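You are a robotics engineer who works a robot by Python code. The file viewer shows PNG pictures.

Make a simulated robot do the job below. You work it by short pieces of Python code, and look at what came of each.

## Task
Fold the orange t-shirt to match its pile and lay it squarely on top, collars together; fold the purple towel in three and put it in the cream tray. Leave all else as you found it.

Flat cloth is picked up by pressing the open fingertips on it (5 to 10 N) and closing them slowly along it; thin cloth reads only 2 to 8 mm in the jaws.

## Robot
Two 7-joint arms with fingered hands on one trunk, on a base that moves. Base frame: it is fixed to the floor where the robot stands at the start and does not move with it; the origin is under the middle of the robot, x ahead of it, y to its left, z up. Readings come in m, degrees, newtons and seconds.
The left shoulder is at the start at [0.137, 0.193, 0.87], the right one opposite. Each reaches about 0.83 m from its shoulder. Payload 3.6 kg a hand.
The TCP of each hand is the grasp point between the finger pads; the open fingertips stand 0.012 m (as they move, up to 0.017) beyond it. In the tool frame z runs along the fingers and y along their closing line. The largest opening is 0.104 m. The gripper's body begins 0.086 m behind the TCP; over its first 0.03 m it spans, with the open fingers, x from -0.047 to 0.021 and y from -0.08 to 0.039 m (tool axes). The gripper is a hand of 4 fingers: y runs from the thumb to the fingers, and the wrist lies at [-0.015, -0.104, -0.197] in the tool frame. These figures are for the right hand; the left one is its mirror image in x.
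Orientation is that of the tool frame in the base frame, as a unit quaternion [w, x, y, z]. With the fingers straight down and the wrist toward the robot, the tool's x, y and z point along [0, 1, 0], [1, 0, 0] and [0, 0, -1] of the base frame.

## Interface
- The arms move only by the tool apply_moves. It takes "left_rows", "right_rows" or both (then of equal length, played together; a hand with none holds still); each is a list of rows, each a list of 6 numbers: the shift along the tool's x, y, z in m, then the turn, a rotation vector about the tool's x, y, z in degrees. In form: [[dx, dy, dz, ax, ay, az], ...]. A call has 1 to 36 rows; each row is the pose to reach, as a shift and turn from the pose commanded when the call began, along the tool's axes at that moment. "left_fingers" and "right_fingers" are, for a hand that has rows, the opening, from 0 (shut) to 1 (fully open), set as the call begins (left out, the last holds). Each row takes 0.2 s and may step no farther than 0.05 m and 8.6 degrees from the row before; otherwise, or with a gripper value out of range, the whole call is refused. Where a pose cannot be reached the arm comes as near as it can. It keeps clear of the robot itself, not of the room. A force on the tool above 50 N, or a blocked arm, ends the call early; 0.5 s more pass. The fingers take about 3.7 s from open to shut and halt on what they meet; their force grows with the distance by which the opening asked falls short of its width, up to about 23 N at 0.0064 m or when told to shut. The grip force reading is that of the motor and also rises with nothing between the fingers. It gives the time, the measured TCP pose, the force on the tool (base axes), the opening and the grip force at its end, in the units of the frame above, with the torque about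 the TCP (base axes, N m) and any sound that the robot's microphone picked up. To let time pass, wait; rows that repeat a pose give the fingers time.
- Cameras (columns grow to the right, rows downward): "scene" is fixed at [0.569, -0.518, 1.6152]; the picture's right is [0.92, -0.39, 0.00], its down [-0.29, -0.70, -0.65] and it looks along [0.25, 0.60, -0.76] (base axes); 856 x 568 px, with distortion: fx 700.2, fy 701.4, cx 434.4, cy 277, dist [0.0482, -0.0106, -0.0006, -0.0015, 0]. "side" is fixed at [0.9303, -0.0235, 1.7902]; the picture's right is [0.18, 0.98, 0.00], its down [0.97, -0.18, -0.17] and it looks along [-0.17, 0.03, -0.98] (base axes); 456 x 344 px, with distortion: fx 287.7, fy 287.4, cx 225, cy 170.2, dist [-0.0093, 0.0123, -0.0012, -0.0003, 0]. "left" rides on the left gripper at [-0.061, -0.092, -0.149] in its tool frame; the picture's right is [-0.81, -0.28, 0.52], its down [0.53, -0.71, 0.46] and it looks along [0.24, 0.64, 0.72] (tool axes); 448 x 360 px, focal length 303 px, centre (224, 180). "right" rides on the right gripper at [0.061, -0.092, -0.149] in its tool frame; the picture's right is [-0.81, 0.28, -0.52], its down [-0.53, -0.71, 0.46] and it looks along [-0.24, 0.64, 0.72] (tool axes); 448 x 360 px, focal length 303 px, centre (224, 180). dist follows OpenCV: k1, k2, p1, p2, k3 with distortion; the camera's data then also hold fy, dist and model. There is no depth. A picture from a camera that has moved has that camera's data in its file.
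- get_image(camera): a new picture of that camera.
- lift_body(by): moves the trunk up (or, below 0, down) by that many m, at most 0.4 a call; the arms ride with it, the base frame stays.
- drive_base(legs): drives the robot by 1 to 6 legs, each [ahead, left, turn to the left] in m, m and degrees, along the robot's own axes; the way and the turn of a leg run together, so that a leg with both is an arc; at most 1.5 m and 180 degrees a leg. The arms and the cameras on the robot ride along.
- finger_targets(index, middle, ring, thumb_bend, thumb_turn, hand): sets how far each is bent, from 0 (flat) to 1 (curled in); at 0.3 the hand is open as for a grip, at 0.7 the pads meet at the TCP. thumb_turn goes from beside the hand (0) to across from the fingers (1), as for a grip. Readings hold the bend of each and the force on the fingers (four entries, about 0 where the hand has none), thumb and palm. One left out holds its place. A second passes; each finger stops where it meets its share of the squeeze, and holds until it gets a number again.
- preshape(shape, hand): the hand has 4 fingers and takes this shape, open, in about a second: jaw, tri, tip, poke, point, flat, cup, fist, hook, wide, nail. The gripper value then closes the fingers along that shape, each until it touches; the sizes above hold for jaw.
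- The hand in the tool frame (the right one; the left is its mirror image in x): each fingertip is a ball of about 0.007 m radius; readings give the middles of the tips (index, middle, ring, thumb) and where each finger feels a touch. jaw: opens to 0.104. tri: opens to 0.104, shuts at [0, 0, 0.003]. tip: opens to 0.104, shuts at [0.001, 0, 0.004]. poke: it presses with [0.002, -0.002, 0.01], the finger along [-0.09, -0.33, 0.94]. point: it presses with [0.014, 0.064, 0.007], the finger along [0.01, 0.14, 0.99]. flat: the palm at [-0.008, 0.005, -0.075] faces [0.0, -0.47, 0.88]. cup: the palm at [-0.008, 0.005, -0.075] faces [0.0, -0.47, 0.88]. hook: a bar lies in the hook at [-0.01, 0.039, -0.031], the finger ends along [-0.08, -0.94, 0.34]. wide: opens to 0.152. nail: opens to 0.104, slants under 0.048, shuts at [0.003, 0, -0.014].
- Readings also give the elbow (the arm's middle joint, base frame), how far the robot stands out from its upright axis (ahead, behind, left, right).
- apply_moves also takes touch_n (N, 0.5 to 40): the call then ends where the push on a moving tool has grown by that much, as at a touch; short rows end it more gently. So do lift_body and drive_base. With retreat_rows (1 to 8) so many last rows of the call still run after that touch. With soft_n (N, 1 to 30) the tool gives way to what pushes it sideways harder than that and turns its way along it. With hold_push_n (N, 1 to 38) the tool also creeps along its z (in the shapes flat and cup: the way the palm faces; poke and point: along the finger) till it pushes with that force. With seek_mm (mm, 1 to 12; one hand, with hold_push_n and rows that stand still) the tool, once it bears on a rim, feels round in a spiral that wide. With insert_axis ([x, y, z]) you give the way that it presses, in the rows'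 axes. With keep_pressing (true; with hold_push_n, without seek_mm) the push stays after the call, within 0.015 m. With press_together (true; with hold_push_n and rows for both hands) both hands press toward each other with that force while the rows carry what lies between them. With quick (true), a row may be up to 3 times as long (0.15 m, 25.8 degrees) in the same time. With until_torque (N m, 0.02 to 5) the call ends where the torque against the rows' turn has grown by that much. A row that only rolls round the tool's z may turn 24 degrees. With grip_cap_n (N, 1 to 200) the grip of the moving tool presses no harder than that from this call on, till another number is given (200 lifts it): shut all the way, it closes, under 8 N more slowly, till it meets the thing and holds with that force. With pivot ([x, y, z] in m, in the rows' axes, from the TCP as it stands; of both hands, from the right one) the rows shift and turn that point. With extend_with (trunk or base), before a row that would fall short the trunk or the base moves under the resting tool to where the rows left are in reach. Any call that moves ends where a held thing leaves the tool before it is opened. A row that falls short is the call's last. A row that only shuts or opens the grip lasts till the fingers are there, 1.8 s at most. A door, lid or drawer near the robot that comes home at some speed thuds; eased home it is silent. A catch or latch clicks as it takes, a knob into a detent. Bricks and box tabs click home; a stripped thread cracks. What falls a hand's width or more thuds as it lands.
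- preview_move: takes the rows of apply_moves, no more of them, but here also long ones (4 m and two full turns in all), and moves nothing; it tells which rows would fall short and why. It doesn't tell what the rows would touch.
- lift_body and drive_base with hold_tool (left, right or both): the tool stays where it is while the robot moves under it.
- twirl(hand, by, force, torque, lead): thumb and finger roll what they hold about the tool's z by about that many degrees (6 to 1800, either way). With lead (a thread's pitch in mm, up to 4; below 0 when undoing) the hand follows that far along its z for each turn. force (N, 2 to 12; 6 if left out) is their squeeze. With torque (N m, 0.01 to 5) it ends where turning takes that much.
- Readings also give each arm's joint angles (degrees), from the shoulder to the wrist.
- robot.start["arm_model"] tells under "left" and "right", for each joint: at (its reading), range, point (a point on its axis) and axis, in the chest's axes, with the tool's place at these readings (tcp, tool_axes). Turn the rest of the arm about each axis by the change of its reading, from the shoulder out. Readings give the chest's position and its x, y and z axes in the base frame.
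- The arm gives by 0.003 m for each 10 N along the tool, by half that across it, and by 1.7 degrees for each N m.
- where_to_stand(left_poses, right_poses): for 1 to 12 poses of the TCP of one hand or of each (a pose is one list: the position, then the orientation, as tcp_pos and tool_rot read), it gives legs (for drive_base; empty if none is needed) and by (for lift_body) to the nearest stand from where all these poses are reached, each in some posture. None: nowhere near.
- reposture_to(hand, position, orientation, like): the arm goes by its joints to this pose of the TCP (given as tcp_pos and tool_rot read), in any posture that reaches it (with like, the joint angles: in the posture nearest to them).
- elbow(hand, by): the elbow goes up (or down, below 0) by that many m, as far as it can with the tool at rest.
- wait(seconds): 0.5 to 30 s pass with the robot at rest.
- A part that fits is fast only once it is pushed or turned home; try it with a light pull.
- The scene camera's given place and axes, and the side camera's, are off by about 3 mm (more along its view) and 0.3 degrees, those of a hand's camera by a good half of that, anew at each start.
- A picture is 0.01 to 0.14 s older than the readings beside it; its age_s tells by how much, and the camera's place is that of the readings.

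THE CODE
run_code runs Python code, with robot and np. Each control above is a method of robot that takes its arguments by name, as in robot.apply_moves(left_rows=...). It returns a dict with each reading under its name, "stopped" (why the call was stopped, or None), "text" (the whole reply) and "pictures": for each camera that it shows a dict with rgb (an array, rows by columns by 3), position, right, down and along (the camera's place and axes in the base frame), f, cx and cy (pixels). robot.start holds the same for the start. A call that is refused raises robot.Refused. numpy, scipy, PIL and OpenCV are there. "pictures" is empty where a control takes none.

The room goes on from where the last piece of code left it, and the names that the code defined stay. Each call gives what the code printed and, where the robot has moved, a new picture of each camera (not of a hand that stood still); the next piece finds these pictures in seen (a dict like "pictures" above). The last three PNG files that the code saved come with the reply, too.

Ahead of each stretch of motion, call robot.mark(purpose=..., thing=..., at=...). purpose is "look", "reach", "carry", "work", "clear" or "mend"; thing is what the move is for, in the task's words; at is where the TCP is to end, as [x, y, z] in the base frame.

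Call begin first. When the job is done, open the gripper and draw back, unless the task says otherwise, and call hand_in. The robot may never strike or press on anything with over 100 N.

Request:
begin()

```text
The code runs in /workdir/runs/start0.
t: 0.0
left_tcp_pos: [0.4314, 0.2918, 0.9885]
left_tool_rot: [0.002, 0.708, 0.706, 0.001]
left_force: [0.0, 0.0, 0.0]
left_ft_torque: [0.0, 0.0, 0.0]
left_grip_width: 0.1038
left_grip_force: 0.0
left_shape: jaw
left_bend: [0.3, 0.3, 0.3, 0.3, 0.97]
left_finger forces: [0.0, 0.0, 0.0, 0.0, 0.1, 0.1]
left_fingertips: [[-0.0065, 0.0578, 0.0034], [0.0114, 0.0586, 0.0046], [0.028, 0.06, 0.0006], [-0.0002, -0.0592, 0.0021]]
left_joint angles: [169.6, 68.1, -60.9, 111.8, 100.1, -115.2, 45.8]
left_elbow: [0.244, 0.473, 0.962]
right_tcp_pos: [0.5148, -0.0957, 0.9635]
right_tool_rot: [0.0, 0.707, 0.707, 0.0]
right_force: [0.0, 0.0, 0.0]
right_ft_torque: [0.0, 0.0, 0.0]
right_grip_width: 0.1038
right_grip_force: 0.0
right_shape: jaw
right_bend: [0.3, 0.3, 0.3, 0.3, 0.97]
right_finger forces: [0.0, 0.0, 0.1, 0.1, 0.0, 0.0]
right_fingertips: [[0.0055, 0.0576, 0.0035], [-0.0112, 0.0596, 0.0047], [-0.028, 0.059, 0.0006], [0.0, -0.0592, 0.0015]]
right_joint angles: [162.4, 35.5, -65.6, 106.2, 87.8, -110.3, 68.7]
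right_elbow: [0.37, -0.352, 1.006]
trunk travel left (down, up): [-0.109, 0.427]
robot x, y, heading: [0.0016, -0.0009, 0.2]
stands out: [0.59, 0.3, 0.54, 0.42]
chest position: [0.1227, -0.0, 0.8844]
chest axes: [[0.7115, 0.0, -0.7027], [0.0, 1.0, 0.0], [0.7027, 0.0, 0.7115]]
at 0 s; pictures: scene, right, left, side
```

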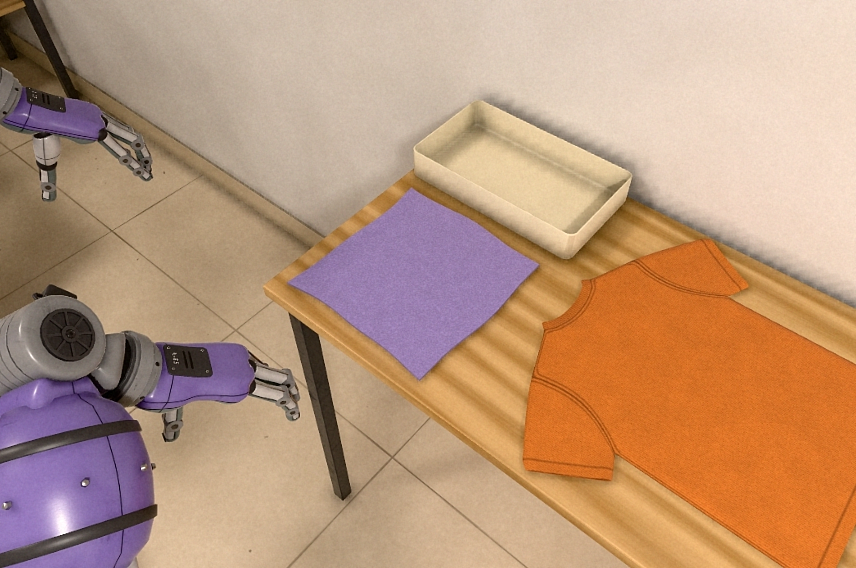

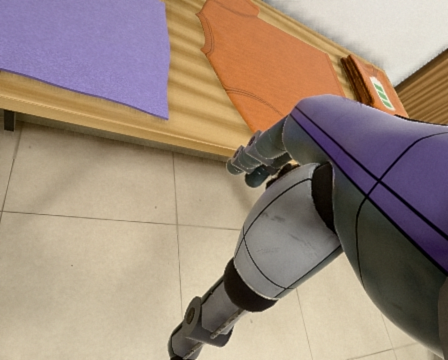

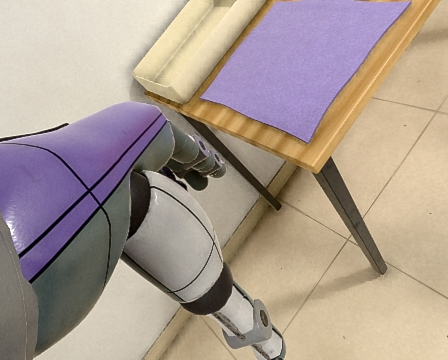

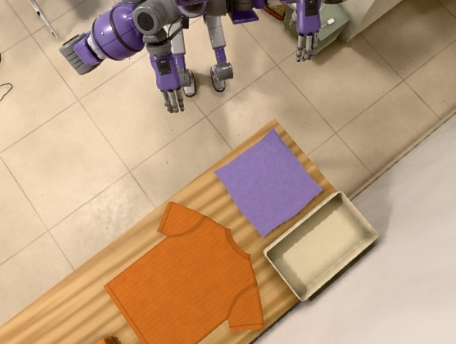

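```python
import numpy as np, cv2, json
from PIL import Image
S=robot.start
print(S.keys())
for k,p in S['pictures'].items():
    print(k,{a:(b if a!='rgb' else b.shape) for a,b in p.items()})
print(json.dumps(S['arm_model'],default=lambda o:np.asarray(o).tolist()))
def save(name,rgb,s=2):
    Image.fromarray(cv2.resize(np.asarray(rgb).astype(np.uint8),None,fx=s,fy=s,interpolation=cv2.INTER_CUBIC)).save(name)
save('side.png',S['pictures']['side']['rgb'],3)
save('right.png',S['pictures']['right']['rgb'],3)
save('scene.png',S['pictures']['scene']['rgb'],2)
print([m for m in dir(robot) if not m.startswith('_')])
```

```text
dict_keys(['stopped', 'text', 't', 'left_tcp_pos', 'left_tool_rot', 'left_force', 'left_ft_torque', 'left_grip_width', 'left_grip_force', 'left_shape', 'left_bend', 'left_finger forces', 'left_fingertips', 'left_joint angles', 'left_elbow', 'right_tcp_pos', 'right_tool_rot', 'right_force', 'right_ft_torque', 'right_grip_width', 'right_grip_force', 'right_shape', 'right_bend', 'right_finger forces', 'right_fingertips', 'right_joint angles', 'right_elbow', 'trunk travel left (down, up)', 'robot x, y, heading', 'stands out', 'chest position', 'chest axes', 'pictures', 'arm_model'])
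scene {'position': array([ 0.569 , -0.518 ,  1.6152]), 'right': array([ 0.9228, -0.3853,  0.    ]), 'down': array([-0.2922, -0.6997, -0.652 ]), 'along': array([ 0.2512,  0.6016, -0.7582]), 'f': 700.2, 'cx': 434.4, 'cy': 277.0, 'fy': 701.4, 'dist': array([ 0.0482, -0.0106, -0.0006, -0.0015,  0.    ]), 'model': 'radial', 'age_s': 0.044, 'rgb': (568, 856, 3)}
right {'position': array([ 0.4234, -0.0347,  1.1119]), 'right': array([ 0.2746, -0.8109,  0.5169]), 'down': array([-0.7131, -0.5323, -0.4561]), 'along': array([ 0.645 , -0.2434, -0.7244]), 'f': 303.2, 'cx': 224.0, 'cy': 180.0, 'age_s': 0.022, 'rgb': (360, 448, 3)}
left {'position': array([0.3393, 0.2313, 1.1379]), 'right': array([-0.2747, -0.8105, -0.5173]), 'down': array([-0.7102,  0.5337, -0.459 ]), 'along': array([ 0.6481,  0.2412, -0.7223]), 'f': 303.2, 'cx': 224.0, 'cy': 180.0, 'age_s': 0.042, 'rgb': (360, 448, 3)}
side {'position': array([ 0.9303, -0.0235,  1.7902]), 'right': array([0.1794, 0.9838, 0.    ]), 'down': array([ 0.9688, -0.1766, -0.1736]), 'along': array([-0.1708,  0.0311, -0.9848]), 'f': 287.7, 'cx': 225.0, 'cy': 170.2, 'fy': 287.4, 'dist': array([-0.0093,  0.0123, -0.0012, -0.0003,  0.    ]), 'model': 'radial', 'age_s': 0.024, 'rgb': (344, 456, 3)}
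{"left": {"at": [169.63, 68.06, -60.9, 111.82, 100.05, -115.19, 45.83], "range": [[-66.0, 170.0], [-23.0, 147.0], [-147.0, 147.0], [2.0, 144.0], [-164.0, 164.0], [-115.0, 115.0], [-172.0, 172.0]], "point": [[0.02, 0.1246, 0.0], [0.02, 0.1926, 0.0], [0.0263, 0.2794, 0.0344], [0.0313, 0.4725, 0.1404], [-0.0013, 0.4344, 0.2231], [-0.0666, 0.3075, 0.3572], [-0.0122, 0.3073, 0.3494]], "axis": [[0.0, -1.0, 0.0], [-0.9837, 0.0, 0.18], [-0.0673, -0.9276, -0.3675], [0.9407, -0.1817, 0.2865], [0.3337, 0.6478, -0.6848], [-0.104, -0.6967, -0.7097], [-0.9899, 0.0031, 0.142]], "slides": [false, false, false, false, false, false, false], "tcp": [0.1465, 0.2918, 0.291], "tool_axes": [[0.0031, 1.0, -0.0003], [0.7091, -0.002, 0.7051], [0.7051, -0.0024, -0.7091]]}, "right": {"at": [162.39, 35.5, -65.58, 106.24, 87.85, -110.29, 68.73], "range": [[-66.0, 170.0], [-23.0, 147.0], [-147.0, 147.0], [2.0, 144.0], [-164.0, 164.0], [-115.0, 115.0], [-172.0, 172.0]], "point": [[0.02, -0.1246, 0.0], [0.02, -0.1926, 0.0], [0.0431, -0.247, 0.0726], [0.09, -0.3522, 0.2604], [0.0679, -0.2819, 0.323], [0.0104, -0.1107, 0.3987], [0.0649, -0.1107, 0.3907]], "axis": [[0.0, -1.0, 0.0], [0.9531, 0.0, -0.3025], [0.2463, -0.5808, 0.7759], [-0.9405, -0.3366, 0.0466], [-0.2936, 0.8741, 0.387], [0.1355, -0.3627, 0.922], [0.9894, 0.0, -0.1454]], "slides": [false, false, false, false, false, false, false], "tcp": [0.2233, -0.0957, 0.3318], "tool_axes": [[0.0, 1.0, 0.0], [0.7116, 0.0, 0.7026], [0.7026, 0.0, -0.7116]]}}
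['Refused', 'start']
at 0 s; pictures: side.png, right.png, scene.png
```

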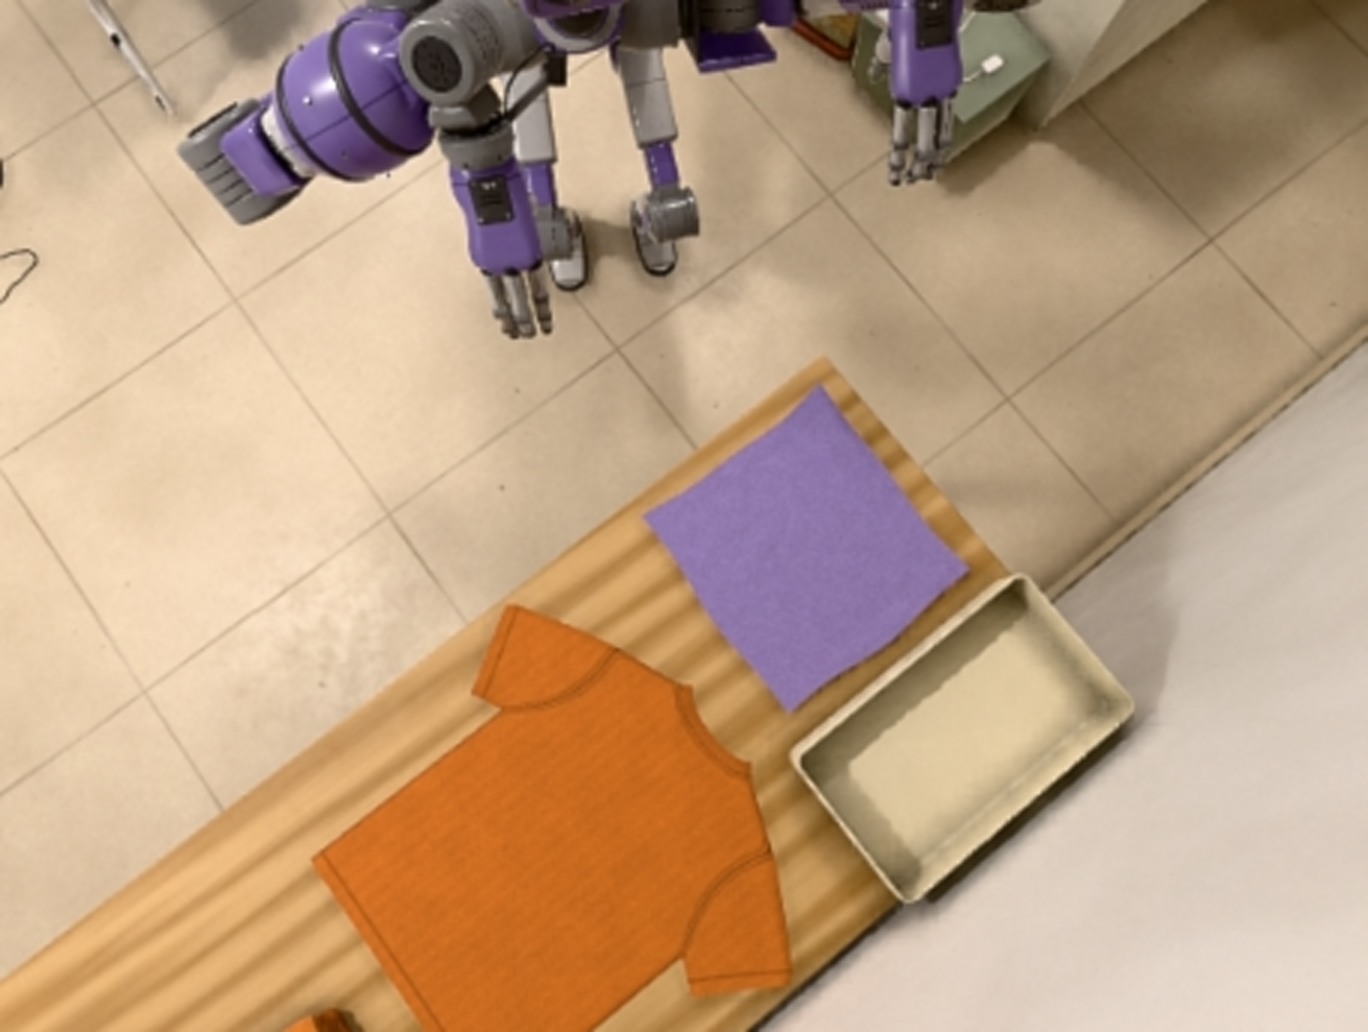

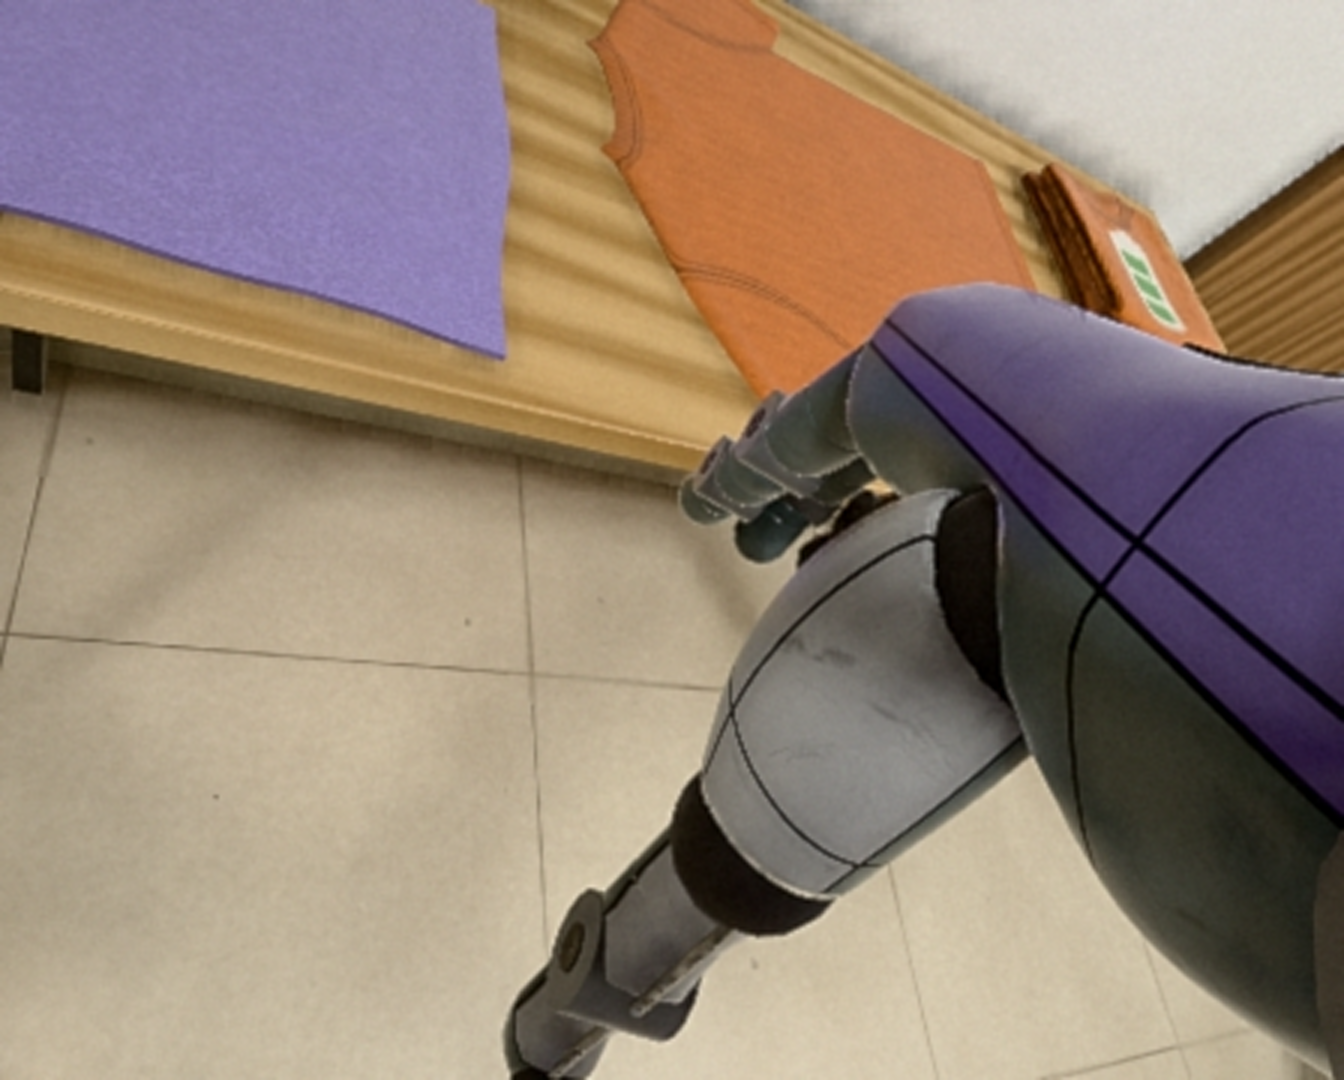

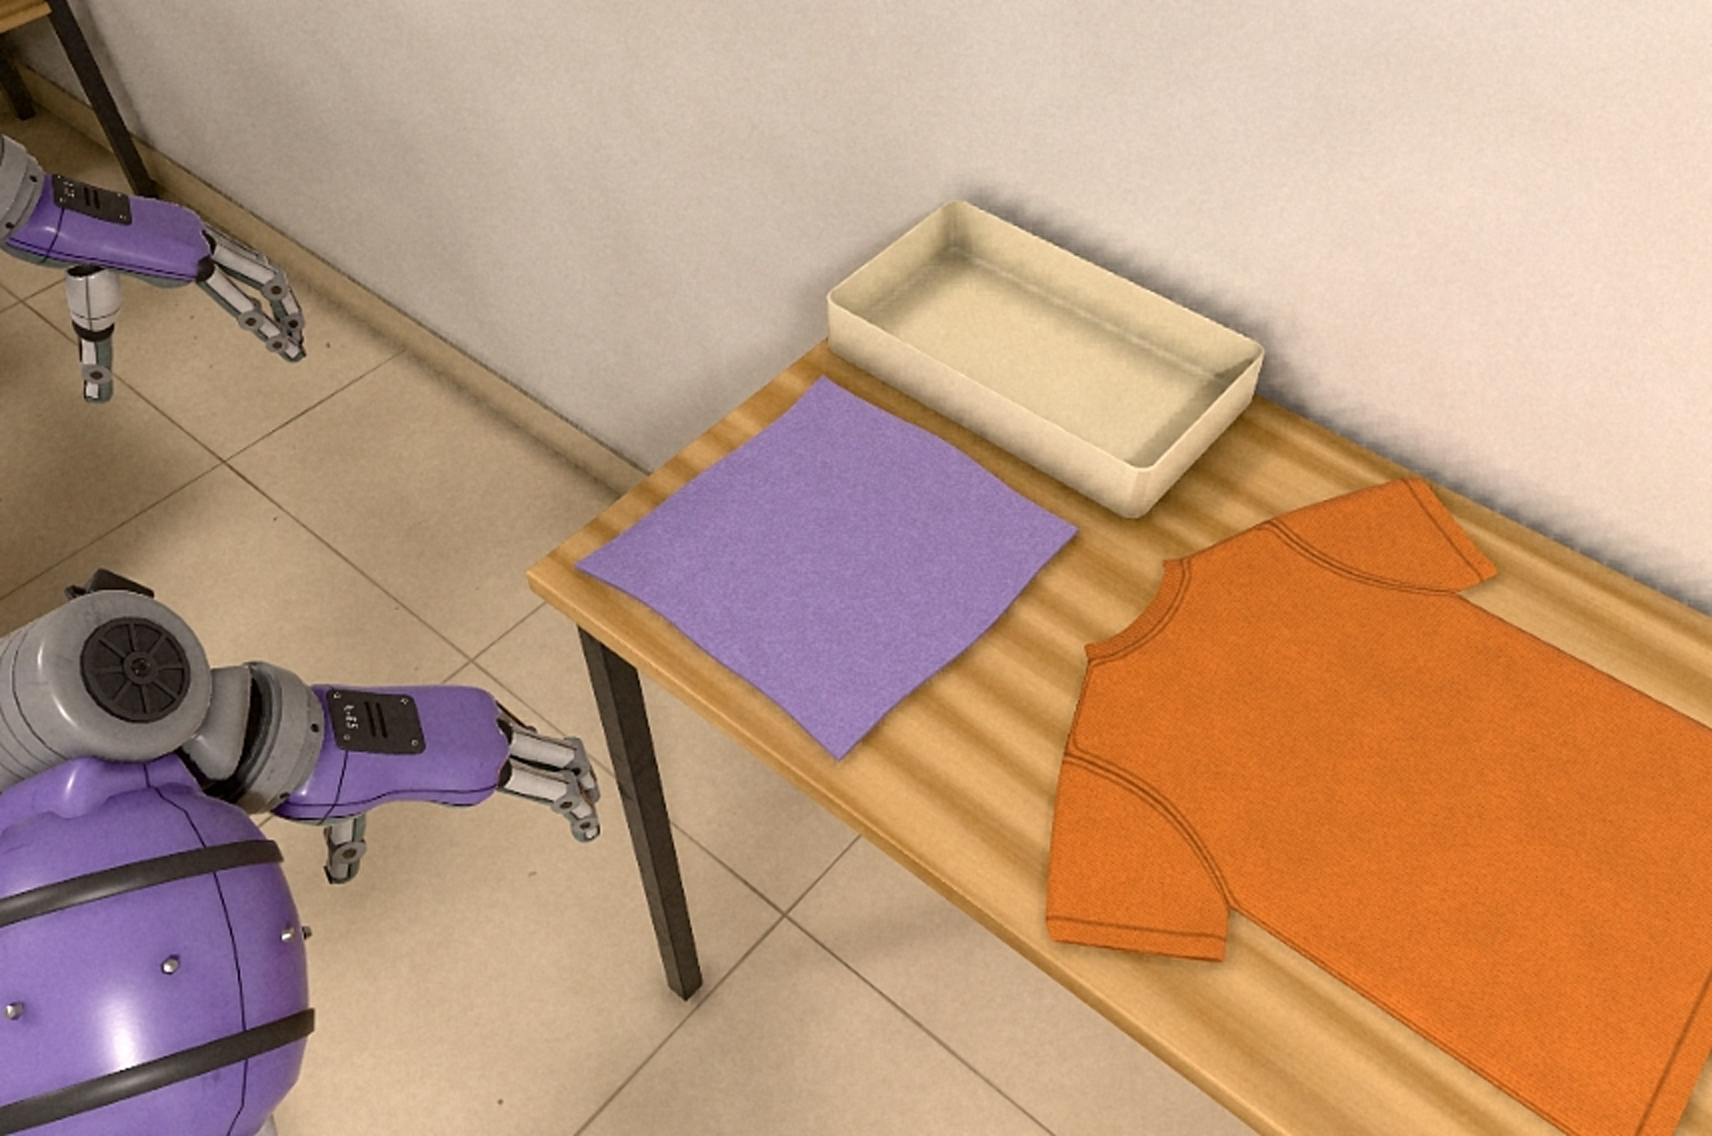

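```python
from scipy.spatial.transform import Rotation as Rot
def camK(c):
    return np.array([[c['f'],0,c['cx']],[0,c.get('fy',c['f']),c['cy']],[0,0,1.]]), np.asarray(c.get('dist',np.zeros(5)),float)
def camR(c):
    return np.array([c['right'],c['down'],c['along']],float)
def ray(c,uv):
    K,d=camK(c)
    p=cv2.undistortPoints(np.array([[uv]],float),K,d)[0,0]
    v=camR(c).T@np.array([p[0],p[1],1]); return np.array(c['position'],float),v/np.linalg.norm(v)
def onz(c,uv,z):
    o,v=ray(c,uv); return o+v*(z-o[2])/v[2]
def tri(*obs):
    A=np.zeros((3,3));b=np.zeros(3);rs=[]
    for c,uv in obs:
        o,v=ray(c,uv);M=np.eye(3)-np.outer(v,v);A+=M;b+=M@o;rs.append((o,M))
    p=np.linalg.solve(A,b);return p,[round(float(np.linalg.norm(M@(p-o))),4) for o,M in rs]
def proj(c,P):
    P=np.atleast_2d(P).astype(float);K,d=camK(c)
    q=(P-np.array(c['position']))@camR(c).T
    x=q[:,0]/q[:,2];y=q[:,1]/q[:,2];r2=x*x+y*y
    k=1+d[0]*r2+d[1]*r2**2+d[4]*r2**3
    xd=x*k+2*d[2]*x*y+d[3]*(r2+2*x*x);yd=y*k+d[2]*(r2+2*y*y)+2*d[3]*x*y
    uv=np.stack([K[0,0]*xd+K[0,2],K[1,1]*yd+K[1,2]],1); uv[q[:,2]<=0.01]=-1e4
    return uv
np.set_printoptions(precision=4,suppress=True,linewidth=160)
P0=S['pictures']
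def u(p,s): return ((p[0]+.5)/s-.5,(p[1]+.5)/s-.5)
pts={'towel A':((576,567),(821,383)),'towel B':((824,375),(968,570)),'towel C':((1077,529),(790,712)),'towel D':((839,760),(643,516)),
'table corner':((528,572),(826,356)),'sleeve n top':((1047,939),(511,604)),'sleeve n bot':((1223,961),(472,691)),'pit n':((1232,908),(499,710)),
'collar n':((1086,646),(692,686)),'collar f':((1165,560),(751,763)),'sleeve f top':((1420,477),(791,985)),'sleeve f bot':((1497,574),(692,994)),'pit f':((1459,593),(684,958)),
'tray1':((828,297),(1022,574)),'tray2':((958,201),(1135,710)),'tray3':((1264,350),(910,902)),'tray4':((1143,469),(792,757))}
T3={}
for k,(a,b) in pts.items():
    p,e=tri((P0['scene'],u(a,2)),(P0['side'],u(b,3)));T3[k]=p;print(k,p,e)
```

```text
towel A [0.631  0.2099 0.7904] [0.0022, 0.0022]
towel B [0.8837 0.3283 0.801 ] [0.0033, 0.0033]
towel C [1.0047 0.0949 0.7923] [0.0025, 0.0025]
towel D [ 0.753  -0.0296  0.791 ] [0.0026, 0.0026]
table corner [0.5964 0.2247 0.784 ] [0.0023, 0.0023]
sleeve n top [ 0.8268 -0.1985  0.7842] [0.0025, 0.0025]
sleeve n bot [ 0.9177 -0.2554  0.792 ] [0.0019, 0.0019]
pit n [ 0.9432 -0.2277  0.7916] [0.003, 0.003]
collar n [ 0.9565 -0.0088  0.7916] [0.0024, 0.0024]
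collar f [1.0517 0.0406 0.7924] [0.0022, 0.0022]
sleeve f top [1.286  0.0381 0.7927] [0.0021, 0.0021]
sleeve f bot [ 1.276  -0.0682  0.7926] [0.0018, 0.0018]
pit f [ 1.2403 -0.0704  0.7893] [0.0015, 0.0015]
tray1 [0.9022 0.3666 0.8516] [0.0018, 0.0018]
tray2 [1.0649 0.4513 0.8484] [0.0026, 0.0026]
tray3 [1.2117 0.1714 0.8453] [0.0016, 0.0016]
tray4 [1.0449 0.0802 0.8577] [0.0029, 0.0029]
at 0 s; pictures: none, as the robot has not moved
```

```python
ZT=0.787
e1=onz(P0['side'],u((826,356),3),ZT);e2=onz(P0['side'],u((0,980),3),ZT);print(e1,e2,np.degrees(np.arctan2(*(e2-e1)[[1,0]])))
e3=onz(P0['scene'],u((528,572),2),ZT);e4=onz(P0['scene'],u((1280,1130),2),ZT);print(e3,e4,np.degrees(np.arctan2(*(e4-e3)[[1,0]])))
# table frame: X into table (ahead), Y to left ; origin at near-left corner
TH=np.radians(np.degrees(np.arctan2(*(e2-e1)[[1,0]]))+90)
print(np.degrees(TH))
O=np.array([0.5964,0.2247,0]);RT=Rot.from_euler('z',TH).as_matrix()
def W(x,y,z=ZT): return O+RT@np.array([x,y,z])
def Tt(p): return RT.T@(np.asarray(p,float)-O)
def ortho(c,x0,x1,y0,y1,z=ZT,res=0.001,grid=0.1):
    # image: up=+X, left=+Y
    xs=np.arange(x1,x0,-res);ys=np.arange(y1,y0,-res)
    Y,X=np.meshgrid(ys,xs)
    P=np.stack([X.ravel(),Y.ravel(),np.full(X.size,z)],1)@RT.T+O
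    uv=proj(c,P).astype(np.float32).reshape(X.shape+(2,))
    im=cv2.remap(np.asarray(c['rgb']).astype(np.uint8),uv[...,0],uv[...,1],cv2.INTER_CUBIC)
    if grid:
        ov=im.copy()
        for x in np.arange(np.ceil(x0/grid)*grid,x1,grid):
            r=int(round((x1-x)/res));cv2.line(ov,(0,r),(im.shape[1],r),(0,255,255),1);cv2.putText(im,'%.2f'%x,(2,r-2),0,0.45,(0,0,255),1);cv2.putText(ov,'%.2f'%x,(2,r-2),0,0.45,(0,0,255),1)
        for y in np.arange(np.ceil(y0/grid)*grid,y1,grid):
            r=int(round((y1-y)/res));cv2.line(ov,(r,0),(r,im.shape[0]),(0,255,255),1);cv2.putText(im,'%.2f'%y,(r+2,12),0,0.45,(0,0,255),1);cv2.putText(ov,'%.2f'%y,(r+2,12),0,0.45,(0,0,255),1)
        im=cv2.addWeighted(im,0.65,ov,0.35,0)
    return im
for k,p in T3.items(): print(k,Tt(p))
for k in ['side','scene','right']:
    Image.fromarray(ortho(P0[k],-0.1,0.7,-1.7,0.1,res=0.0012)).save(k+'_o.png')
print('robot',Tt([0,0,0]))
```

```text
[0.5995 0.2227 0.787 ] [ 1.1309 -0.7993  0.787 ] -62.52731458434632
[0.5944 0.2238 0.787 ] [ 0.8934 -0.3518  0.787 ] -62.5546743684644
27.47268541565368
towel A [ 0.0239 -0.0291  0.7904]
towel B [ 0.3026 -0.0406  0.801 ]
towel C [ 0.3023 -0.3035  0.7923]
towel D [ 0.0217 -0.2979  0.791 ]
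table corner [-0.    -0.     0.784]
sleeve n top [ 0.0092 -0.4817  0.7842]
sleeve n bot [ 0.0636 -0.5742  0.792 ]
pit n [ 0.099  -0.5614  0.7916]
collar n [ 0.2118 -0.3733  0.7916]
collar f [ 0.319  -0.3734  0.7924]
sleeve f top [ 0.5258 -0.4837  0.7927]
sleeve f bot [ 0.4678 -0.5733  0.7926]
pit f [ 0.4351 -0.5589  0.7893]
tray1 [ 0.3367 -0.0152  0.8516]
tray2 [ 0.5202 -0.0151  0.8484]
tray3 [ 0.5214 -0.3311  0.8453]
tray4 [ 0.3313 -0.3351  0.8577]
robot [-0.6328  0.0758  0.    ]
at 0 s; pictures: side_o.png, scene_o.png, right_o.png
```

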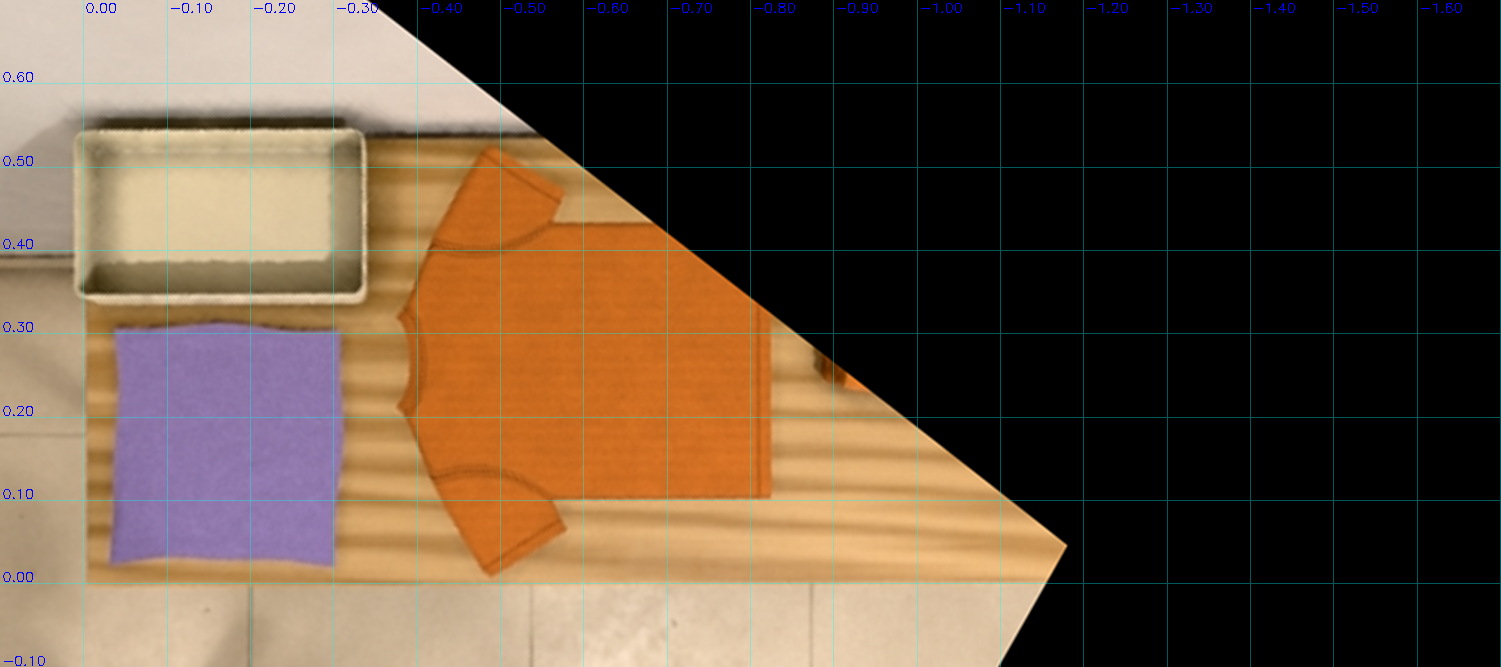

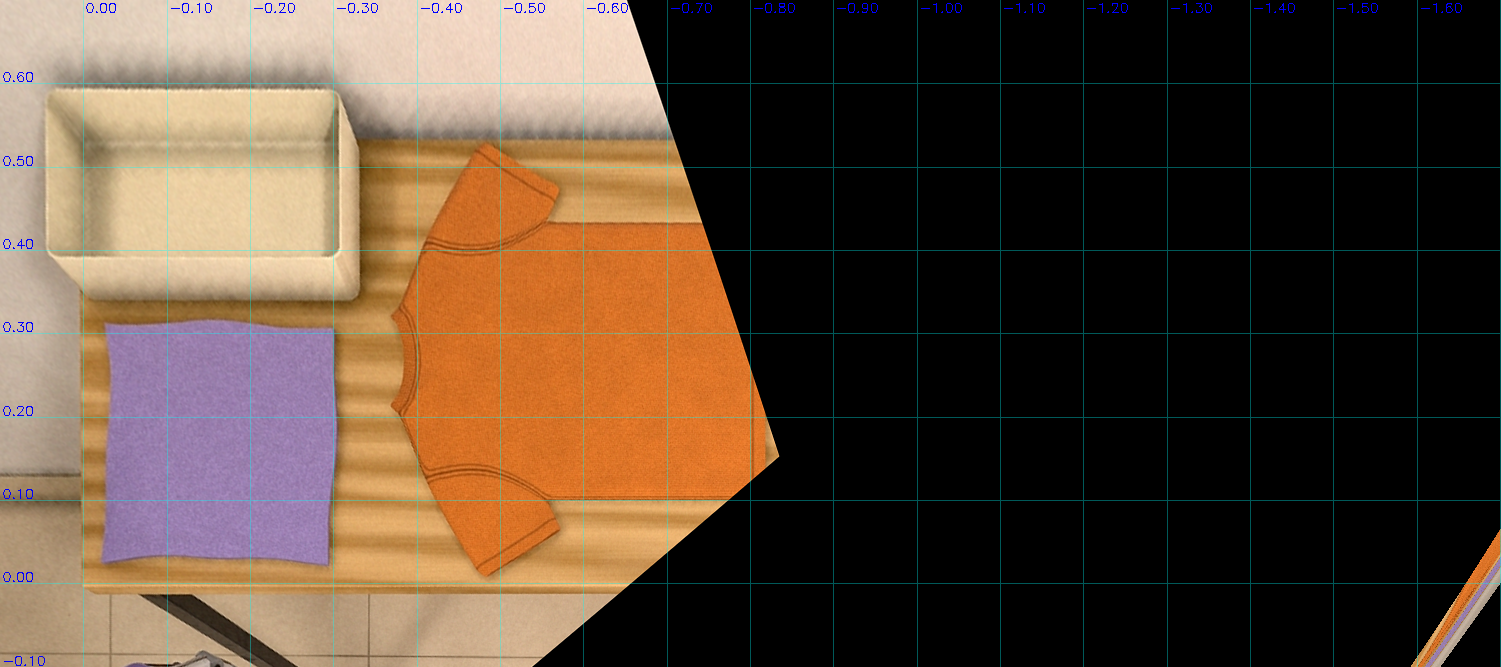

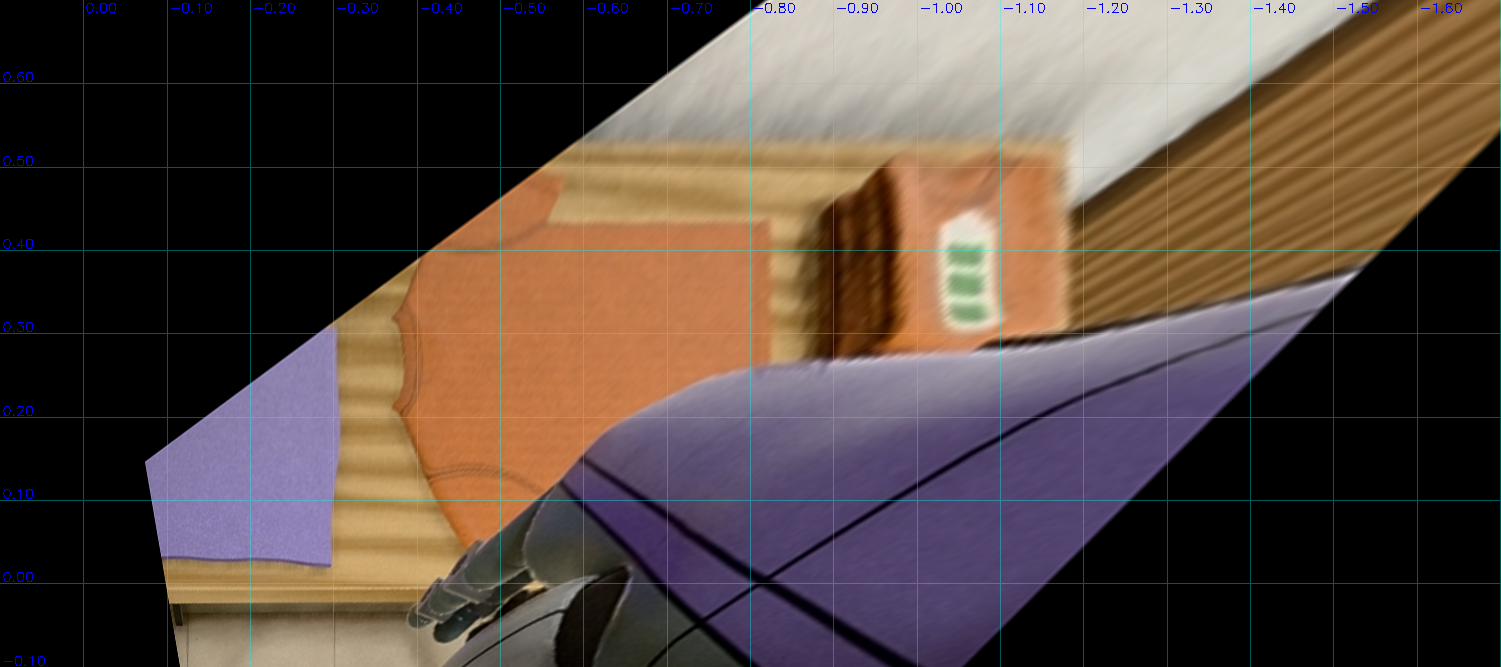

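```python
# wall position from skirting on floor
for c,pp,s in [('side',(1340,345),3),('side',(1120,530),3),('scene',(560,468),2),('scene',(200,232),2)]:
    print(c,Tt(onz(P0[c],u(pp,s),0.0)))
print('feet',Tt(onz(P0['side'],u((568,288),3),0.02)),onz(P0['side'],u((568,288),3),0.02),onz(P0['side'],u((657,273),3),0.02))
print('leg',Tt(onz(P0['scene'],u((685,998),2),0.0)))
R0=np.array([[0,1,0],[1,0,0],[0,0,-1.]]).T
def toolR(yaw=0,tilt=0,roll=0):
    # yaw: direction of tool y in table frame (deg); tilt>0: fingertips lean toward +y (wrist goes back/down)
    return RT@Rot.from_euler('z',yaw,degrees=True).as_matrix()@R0@Rot.from_euler('x',-tilt,degrees=True).as_matrix()@Rot.from_euler('y',roll,degrees=True).as_matrix()
def quat(R):
    q=Rot.from_matrix(R).as_quat();return [q[3],q[0],q[1],q[2]]
def Rq(q): return Rot.from_quat([q[1],q[2],q[3],q[0]]).as_matrix()
def pose(x,y,z,yaw=0,tilt=0,roll=0): return [float(a) for a in list(W(x,y,z))+quat(toolR(yaw,tilt,roll))]
print(RT.T@toolR(0,30))
for L,Rr in [([pose(0.48,-0.5,0.8)],[pose(0.42,-0.8,0.8)]),([pose(0.04,-0.5,0.8),pose(0.32,-0.5,0.82,0,-30)],[pose(0.12,-0.8,0.8),pose(0.25,-0.8,0.82,0,-30)]),
  ([pose(0.04,-0.5,0.8),pose(0.48,-0.5,0.8)],[pose(0.12,-0.8,0.8),pose(0.42,-0.8,0.8)])]:
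    r=robot.where_to_stand(left_poses=L,right_poses=Rr);print({k:v for k,v in r.items() if k!='pictures'})
```

```text
side [0.53 1.19 0.  ]
side [0.5362 0.5323 0.    ]
scene [0.5217 0.7406 0.    ]
scene [0.5073 1.7069 0.    ]
feet [-0.6011 -0.0653  0.02  ] [ 0.0932 -0.1105  0.02  ] [0.0937 0.0867 0.02  ]
leg [ 0.0247 -0.0337  0.    ]
[[-0.     0.866  0.5  ]
 [ 1.    -0.    -0.   ]
 [ 0.     0.5   -0.866]]
{'stopped': None, 'text': 'legs: [[0.675, -0.15, 0.0]]\nby: 0.1', 'legs': [[0.675, -0.15, 0.0]], 'by': 0.1}
{'stopped': None, 'text': 'legs: [[0.6, -0.225, 0.0], [0.0, 0.0, 15.0]]\nby: 0.2', 'legs': [[0.6, -0.225, 0.0], [0.0, 0.0, 15.0]], 'by': 0.2}
{'stopped': None, 'text': 'legs: [[0.9, -0.525, 0.0], [0.0, 0.0, 15.0]]\nby: 0.3', 'legs': [[0.9, -0.525, 0.0], [0.0, 0.0, 15.0]], 'by': 0.3}
at 0 s; pictures: scene, side
```

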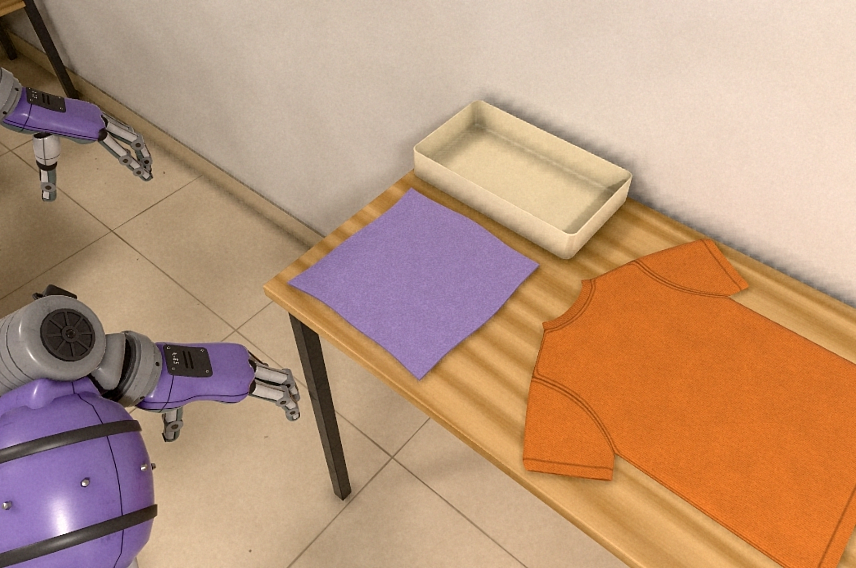

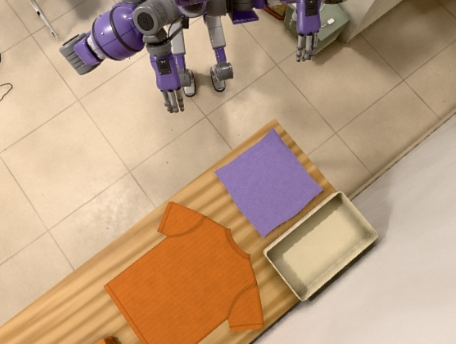

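```python
from scipy.optimize import least_squares
AM=S['arm_model']
def fk(h,q,full=False):
    m=AM[h];Rm=np.eye(3);t=np.zeros(3);pts=[]
    for i in range(7):
        a=np.array(m['axis'][i]);a=a/np.linalg.norm(a);p=np.array(m['point'][i])
        pts.append(Rm@p+t)
        Ri=Rot.from_rotvec(a*np.radians(q[i]-m['at'][i])).as_matrix()
        t=t+Rm@(p-Ri@p);Rm=Rm@Ri
    P=Rm@np.array(m['tcp'])+t;Rt=Rm@np.array(m['tool_axes']).T
    return (P,Rt,pts) if full else (P,Rt)
def ik(h,Pc,Rc,q0):
    rg=np.array(AM[h]['range']);mid=rg.mean(1);half=(rg[:,1]-rg[:,0])/2
    def f(q):
        P,R=fk(h,q)
        return np.r_[(P-Pc)*100,Rot.from_matrix(R@Rc.T).as_rotvec()*30,0.25*((q-mid)/half)**3,0.001*(q-q0)]
    s=least_squares(f,np.clip(q0,rg[:,0]+1,rg[:,1]-1),bounds=(rg[:,0],rg[:,1]),max_nfev=60)
    P,R,pts=fk(h,s.x,True)
    return s.x,np.linalg.norm(P-Pc),np.min(np.minimum(s.x-rg[:,0],rg[:,1]-s.x)),pts
def chest(X,Y,z,bow,ahead,yaw=0):
    Rb=RT@Rot.from_euler('z',yaw,degrees=True).as_matrix()
    return W(X,Y,z)+Rb@np.array([ahead,0,0]),Rb@Rot.from_euler('y',bow,degrees=True).as_matrix()
def test(ch,lst):
    for h,x,y,z,yaw,tilt in lst:
        Pc=ch[1].T@(W(x,y,z)-ch[0]);Rc=ch[1].T@toolR(yaw,tilt)
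        q,e,m,pts=ik(h,Pc,Rc,np.array([40,45,-40,90,90,-60,30.]))
        print(h[0],(x,y,z,yaw,tilt),np.round(q),'err %.3f marg %.0f'%(e,m),'elbow',np.round(Tt(ch[1]@pts[3]+ch[0]),2))
lst=[('left',0.49,-0.5,0.8,0,0),('right',0.42,-0.8,0.8,0,0),('left',0.22,-0.5,0.82,0,30),('right',0.29,-0.8,0.82,0,30),('left',0.04,-0.5,0.8,0,0),('right',0.11,-0.8,0.8,0,0),('left',0.32,-0.5,0.82,0,-35),('right',0.25,-0.8,0.82,0,-35)]
for z in [1.1,1.2,1.3]:
    print(z);test(chest(-0.2,-0.65,z,10,0.03),lst)
```

```text
1.1
l (0.49, -0.5, 0.8, 0, 0) [ 77.  24. -65.  61.  43. -62.  37.] err 0.000 marg 47 elbow [ 0.13 -0.35  0.99]
r (0.42, -0.8, 0.8, 0, 0) [ 72.  35. -66.  87.  40. -70.  49.] err 0.000 marg 45 elbow [ 0.09 -1.    0.98]
l (0.22, -0.5, 0.82, 0, 30) [  3.  34. -26. 144. -18. -69.  46.] err 0.000 marg 0 elbow [-0.16 -0.29  0.83]
r (0.29, -0.8, 0.82, 0, 30) [ 20.  37. -33. 132. -11. -68.  51.] err 0.000 marg 12 elbow [-0.08 -1.02  0.85]
l (0.04, -0.5, 0.8, 0, 0) [  82.   46. -112.  144.   25.  -92.  105.] err 0.096 marg 0 elbow [ 0.07 -0.25  1.01]
r (0.11, -0.8, 0.8, 0, 0) [ 46.  54. -63. 144.  25. -94.  74.] err 0.046 marg 0 elbow [-0.02 -1.08  0.94]
l (0.32, -0.5, 0.82, 0, -35) [ 93.  34. -88.  79.  83. -85.  44.] err 0.000 marg 30 elbow [ 0.12 -0.31  1.06]
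r (0.25, -0.8, 0.82, 0, -35) [ 92.  44. -90. 100.  82. -85.  56.] err 0.000 marg 30 elbow [ 0.09 -1.04  1.06]
1.2
l (0.49, -0.5, 0.8, 0, 0) [ 69.  18. -63.  48.  38. -49.  34.] err 0.000 marg 41 elbow [ 0.12 -0.39  1.05]
r (0.42, -0.8, 0.8, 0, 0) [ 59.  29. -59.  77.  29. -60.  45.] err 0.000 marg 52 elbow [ 0.07 -0.97  1.02]
l (0.22, -0.5, 0.82, 0, 30) [ -3.  34. -31. 128. -33. -52.  60.] err 0.000 marg 16 elbow [-0.19 -0.3   0.93]
r (0.29, -0.8, 0.82, 0, 30) [  8.  30. -30. 118. -24. -50.  54.] err 0.000 marg 26 elbow [-0.13 -0.98  0.92]
l (0.04, -0.5, 0.8, 0, 0) [-14.  44. -38. 144. -17. -76.  58.] err 0.023 marg 0 elbow [-0.23 -0.25  0.97]
r (0.11, -0.8, 0.8, 0, 0) [  6.  48. -43. 141.  -2. -82.  61.] err 0.000 marg 3 elbow [-0.15 -1.06  0.97]
l (0.32, -0.5, 0.82, 0, -35) [ 78.  31. -82.  71.  72. -79.  41.] err 0.000 marg 36 elbow [ 0.11 -0.32  1.1 ]
r (0.25, -0.8, 0.82, 0, -35) [ 76.  41. -84.  93.  70. -80.  53.] err 0.000 marg 35 elbow [ 0.08 -1.02  1.1 ]
1.3
l (0.49, -0.5, 0.8, 0, 0) [ 68.   2. -66.  11.  49. -26.  18.] err 0.010 marg 9 elbow [ 0.12 -0.47  1.14]
r (0.42, -0.8, 0.8, 0, 0) [ 53.  21. -59.  57.  23. -45.  43.] err 0.000 marg 44 elbow [ 0.07 -0.93  1.09]
l (0.22, -0.5, 0.82, 0, 30) [ -3.  30. -35. 108. -51. -39.  78.] err 0.000 marg 36 elbow [-0.19 -0.32  1.02]
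r (0.29, -0.8, 0.82, 0, 30) [  5.  22. -28.  98. -40. -32.  65.] err 0.000 marg 45 elbow [-0.15 -0.95  1.  ]
l (0.04, -0.5, 0.8, 0, 0) [-10.  46. -48. 129. -23. -65.  71.] err 0.000 marg 15 elbow [-0.21 -0.25  1.07]
r (0.11, -0.8, 0.8, 0, 0) [ -2.  41. -42. 123. -12. -64.  60.] err 0.000 marg 21 elbow [-0.18 -1.03  1.05]
l (0.32, -0.5, 0.82, 0, -35) [ 66.  22. -74.  55.  62. -72.  32.] err 0.000 marg 43 elbow [ 0.1  -0.36  1.14]
r (0.25, -0.8, 0.82, 0, -35) [ 61.  34. -77.  79.  59. -74.  46.] err 0.000 marg 41 elbow [ 0.07 -0.99  1.13]
at 0 s; pictures: none, as the robot has not moved
```

```python
def show(r,keys=None):
    print('stopped:',r['stopped'],'t',r.get('t'))
    for h in ['left','right']:
        if h+'_tcp_pos' in r:
            R=RT.T@Rq(r[h+'_tool_rot'])
            print(h,'T',Tt(r[h+'_tcp_pos']),'y',np.round(R[:,1],2),'z',np.round(R[:,2],2),'F',np.round(RT.T@np.array(r[h+'_force']),1),'w',r[h+'_grip_width'],'gf',r[h+'_grip_force'],'ff',r[h+'_finger forces'],'q',r[h+'_joint angles'])
    b=r['robot x, y, heading'];print('base',Tt([b[0],b[1],0])[:2],b[2]-np.degrees(TH),'chest',Tt(r['chest position']),'bow',np.degrees(np.arcsin(-r['chest axes'][0][2])).round(1),'out',r['stands out'],r['trunk travel left (down, up)'])
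robot.mark(purpose='reach',thing='orange t-shirt',at=[float(a) for a in W(0.04,-0.5,0.8)])
r=robot.lift_body(by=0.36);last=r;show(r);print(r['text'])
```

```text
stopped: None t 5.1
left T [-0.1149  0.1359  1.347 ] y [ 0.89 -0.46  0.  ] z [-0. -0. -1.] F [-0.2  0.3 -0.2] w 0.1038 gf 0.1 ff [0.0, 0.0, 0.1, 0.1, 0.1, 0.0] q [128.1, 58.2, -49.2, 101.1, 83.9, -114.9, 38.0]
right T [-0.2194 -0.2468  1.3221] y [ 0.89 -0.46  0.  ] z [ 0.  0. -1.] F [-0.1  0.   0.1] w 0.1038 gf 0.1 ff [0.0, 0.0, 0.1, 0.0, 0.1, 0.0] q [123.5, 25.7, -52.7, 90.8, 66.4, -114.5, 52.7]
base [-0.6317  0.0742] -27.27268541565368 chest [-0.6048  0.0612  1.2478] bow 20.8 out [0.59, 0.26, 0.52, 0.38] [-0.469, 0.067]
t: 5.1
left_tcp_pos: [0.4318, 0.2923, 1.347]
left_tool_rot: [0.002, 0.708, 0.706, -0.001]
left_force: [-0.3, 0.2, -0.2]
left_ft_torque: [-0.03, -0.07, -0.01]
left_grip_width: 0.1038
left_grip_force: 0.1
left_shape: jaw
left_bend: [0.3, 0.3, 0.3, 0.3, 0.97]
left_finger forces: [0.0, 0.0, 0.1, 0.1, 0.1, 0.0]
left_fingertips: [[-0.0065, 0.0578, 0.0034], [0.0114, 0.0586, 0.0046], [0.028, 0.06, 0.0006], [-0.0002, -0.0592, 0.0021]]
left_joint angles: [128.1, 58.2, -49.2, 101.1, 83.9, -114.9, 38.0]
left_elbow: [0.22, 0.446, 1.313]
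right_tcp_pos: [0.5156, -0.0955, 1.3221]
right_tool_rot: [-0.001, 0.707, 0.707, 0.001]
right_force: [-0.1, 0.0, 0.1]
right_ft_torque: [-0.01, -0.01, -0.01]
right_grip_width: 0.1038
right_grip_force: 0.1
right_shape: jaw
right_bend: [0.3, 0.3, 0.3, 0.3, 0.97]
right_finger forces: [0.0, 0.0, 0.1, 0.0, 0.1, 0.0]
right_fingertips: [[0.0055, 0.0576, 0.0035], [-0.0112, 0.0596, 0.0047], [-0.028, 0.059, 0.0006], [0.0, -0.0592, 0.0015]]
right_joint angles: [123.5, 25.7, -52.7, 90.8, 66.4, -114.5, 52.7]
right_elbow: [0.331, -0.307, 1.322]
trunk travel left (down, up): [-0.469, 0.067]
robot x, y, heading: [0.0017, -0.0009, 0.2]
stands out: [0.59, 0.26, 0.52, 0.38]
chest position: [0.0316, -0.0, 1.2478]
chest axes: [[0.9348, 0.0, -0.3553], [0.0, 1.0, 0.0], [0.3553, 0.0, 0.9348]]
at 5 s; pictures: scene, right, left, side
```

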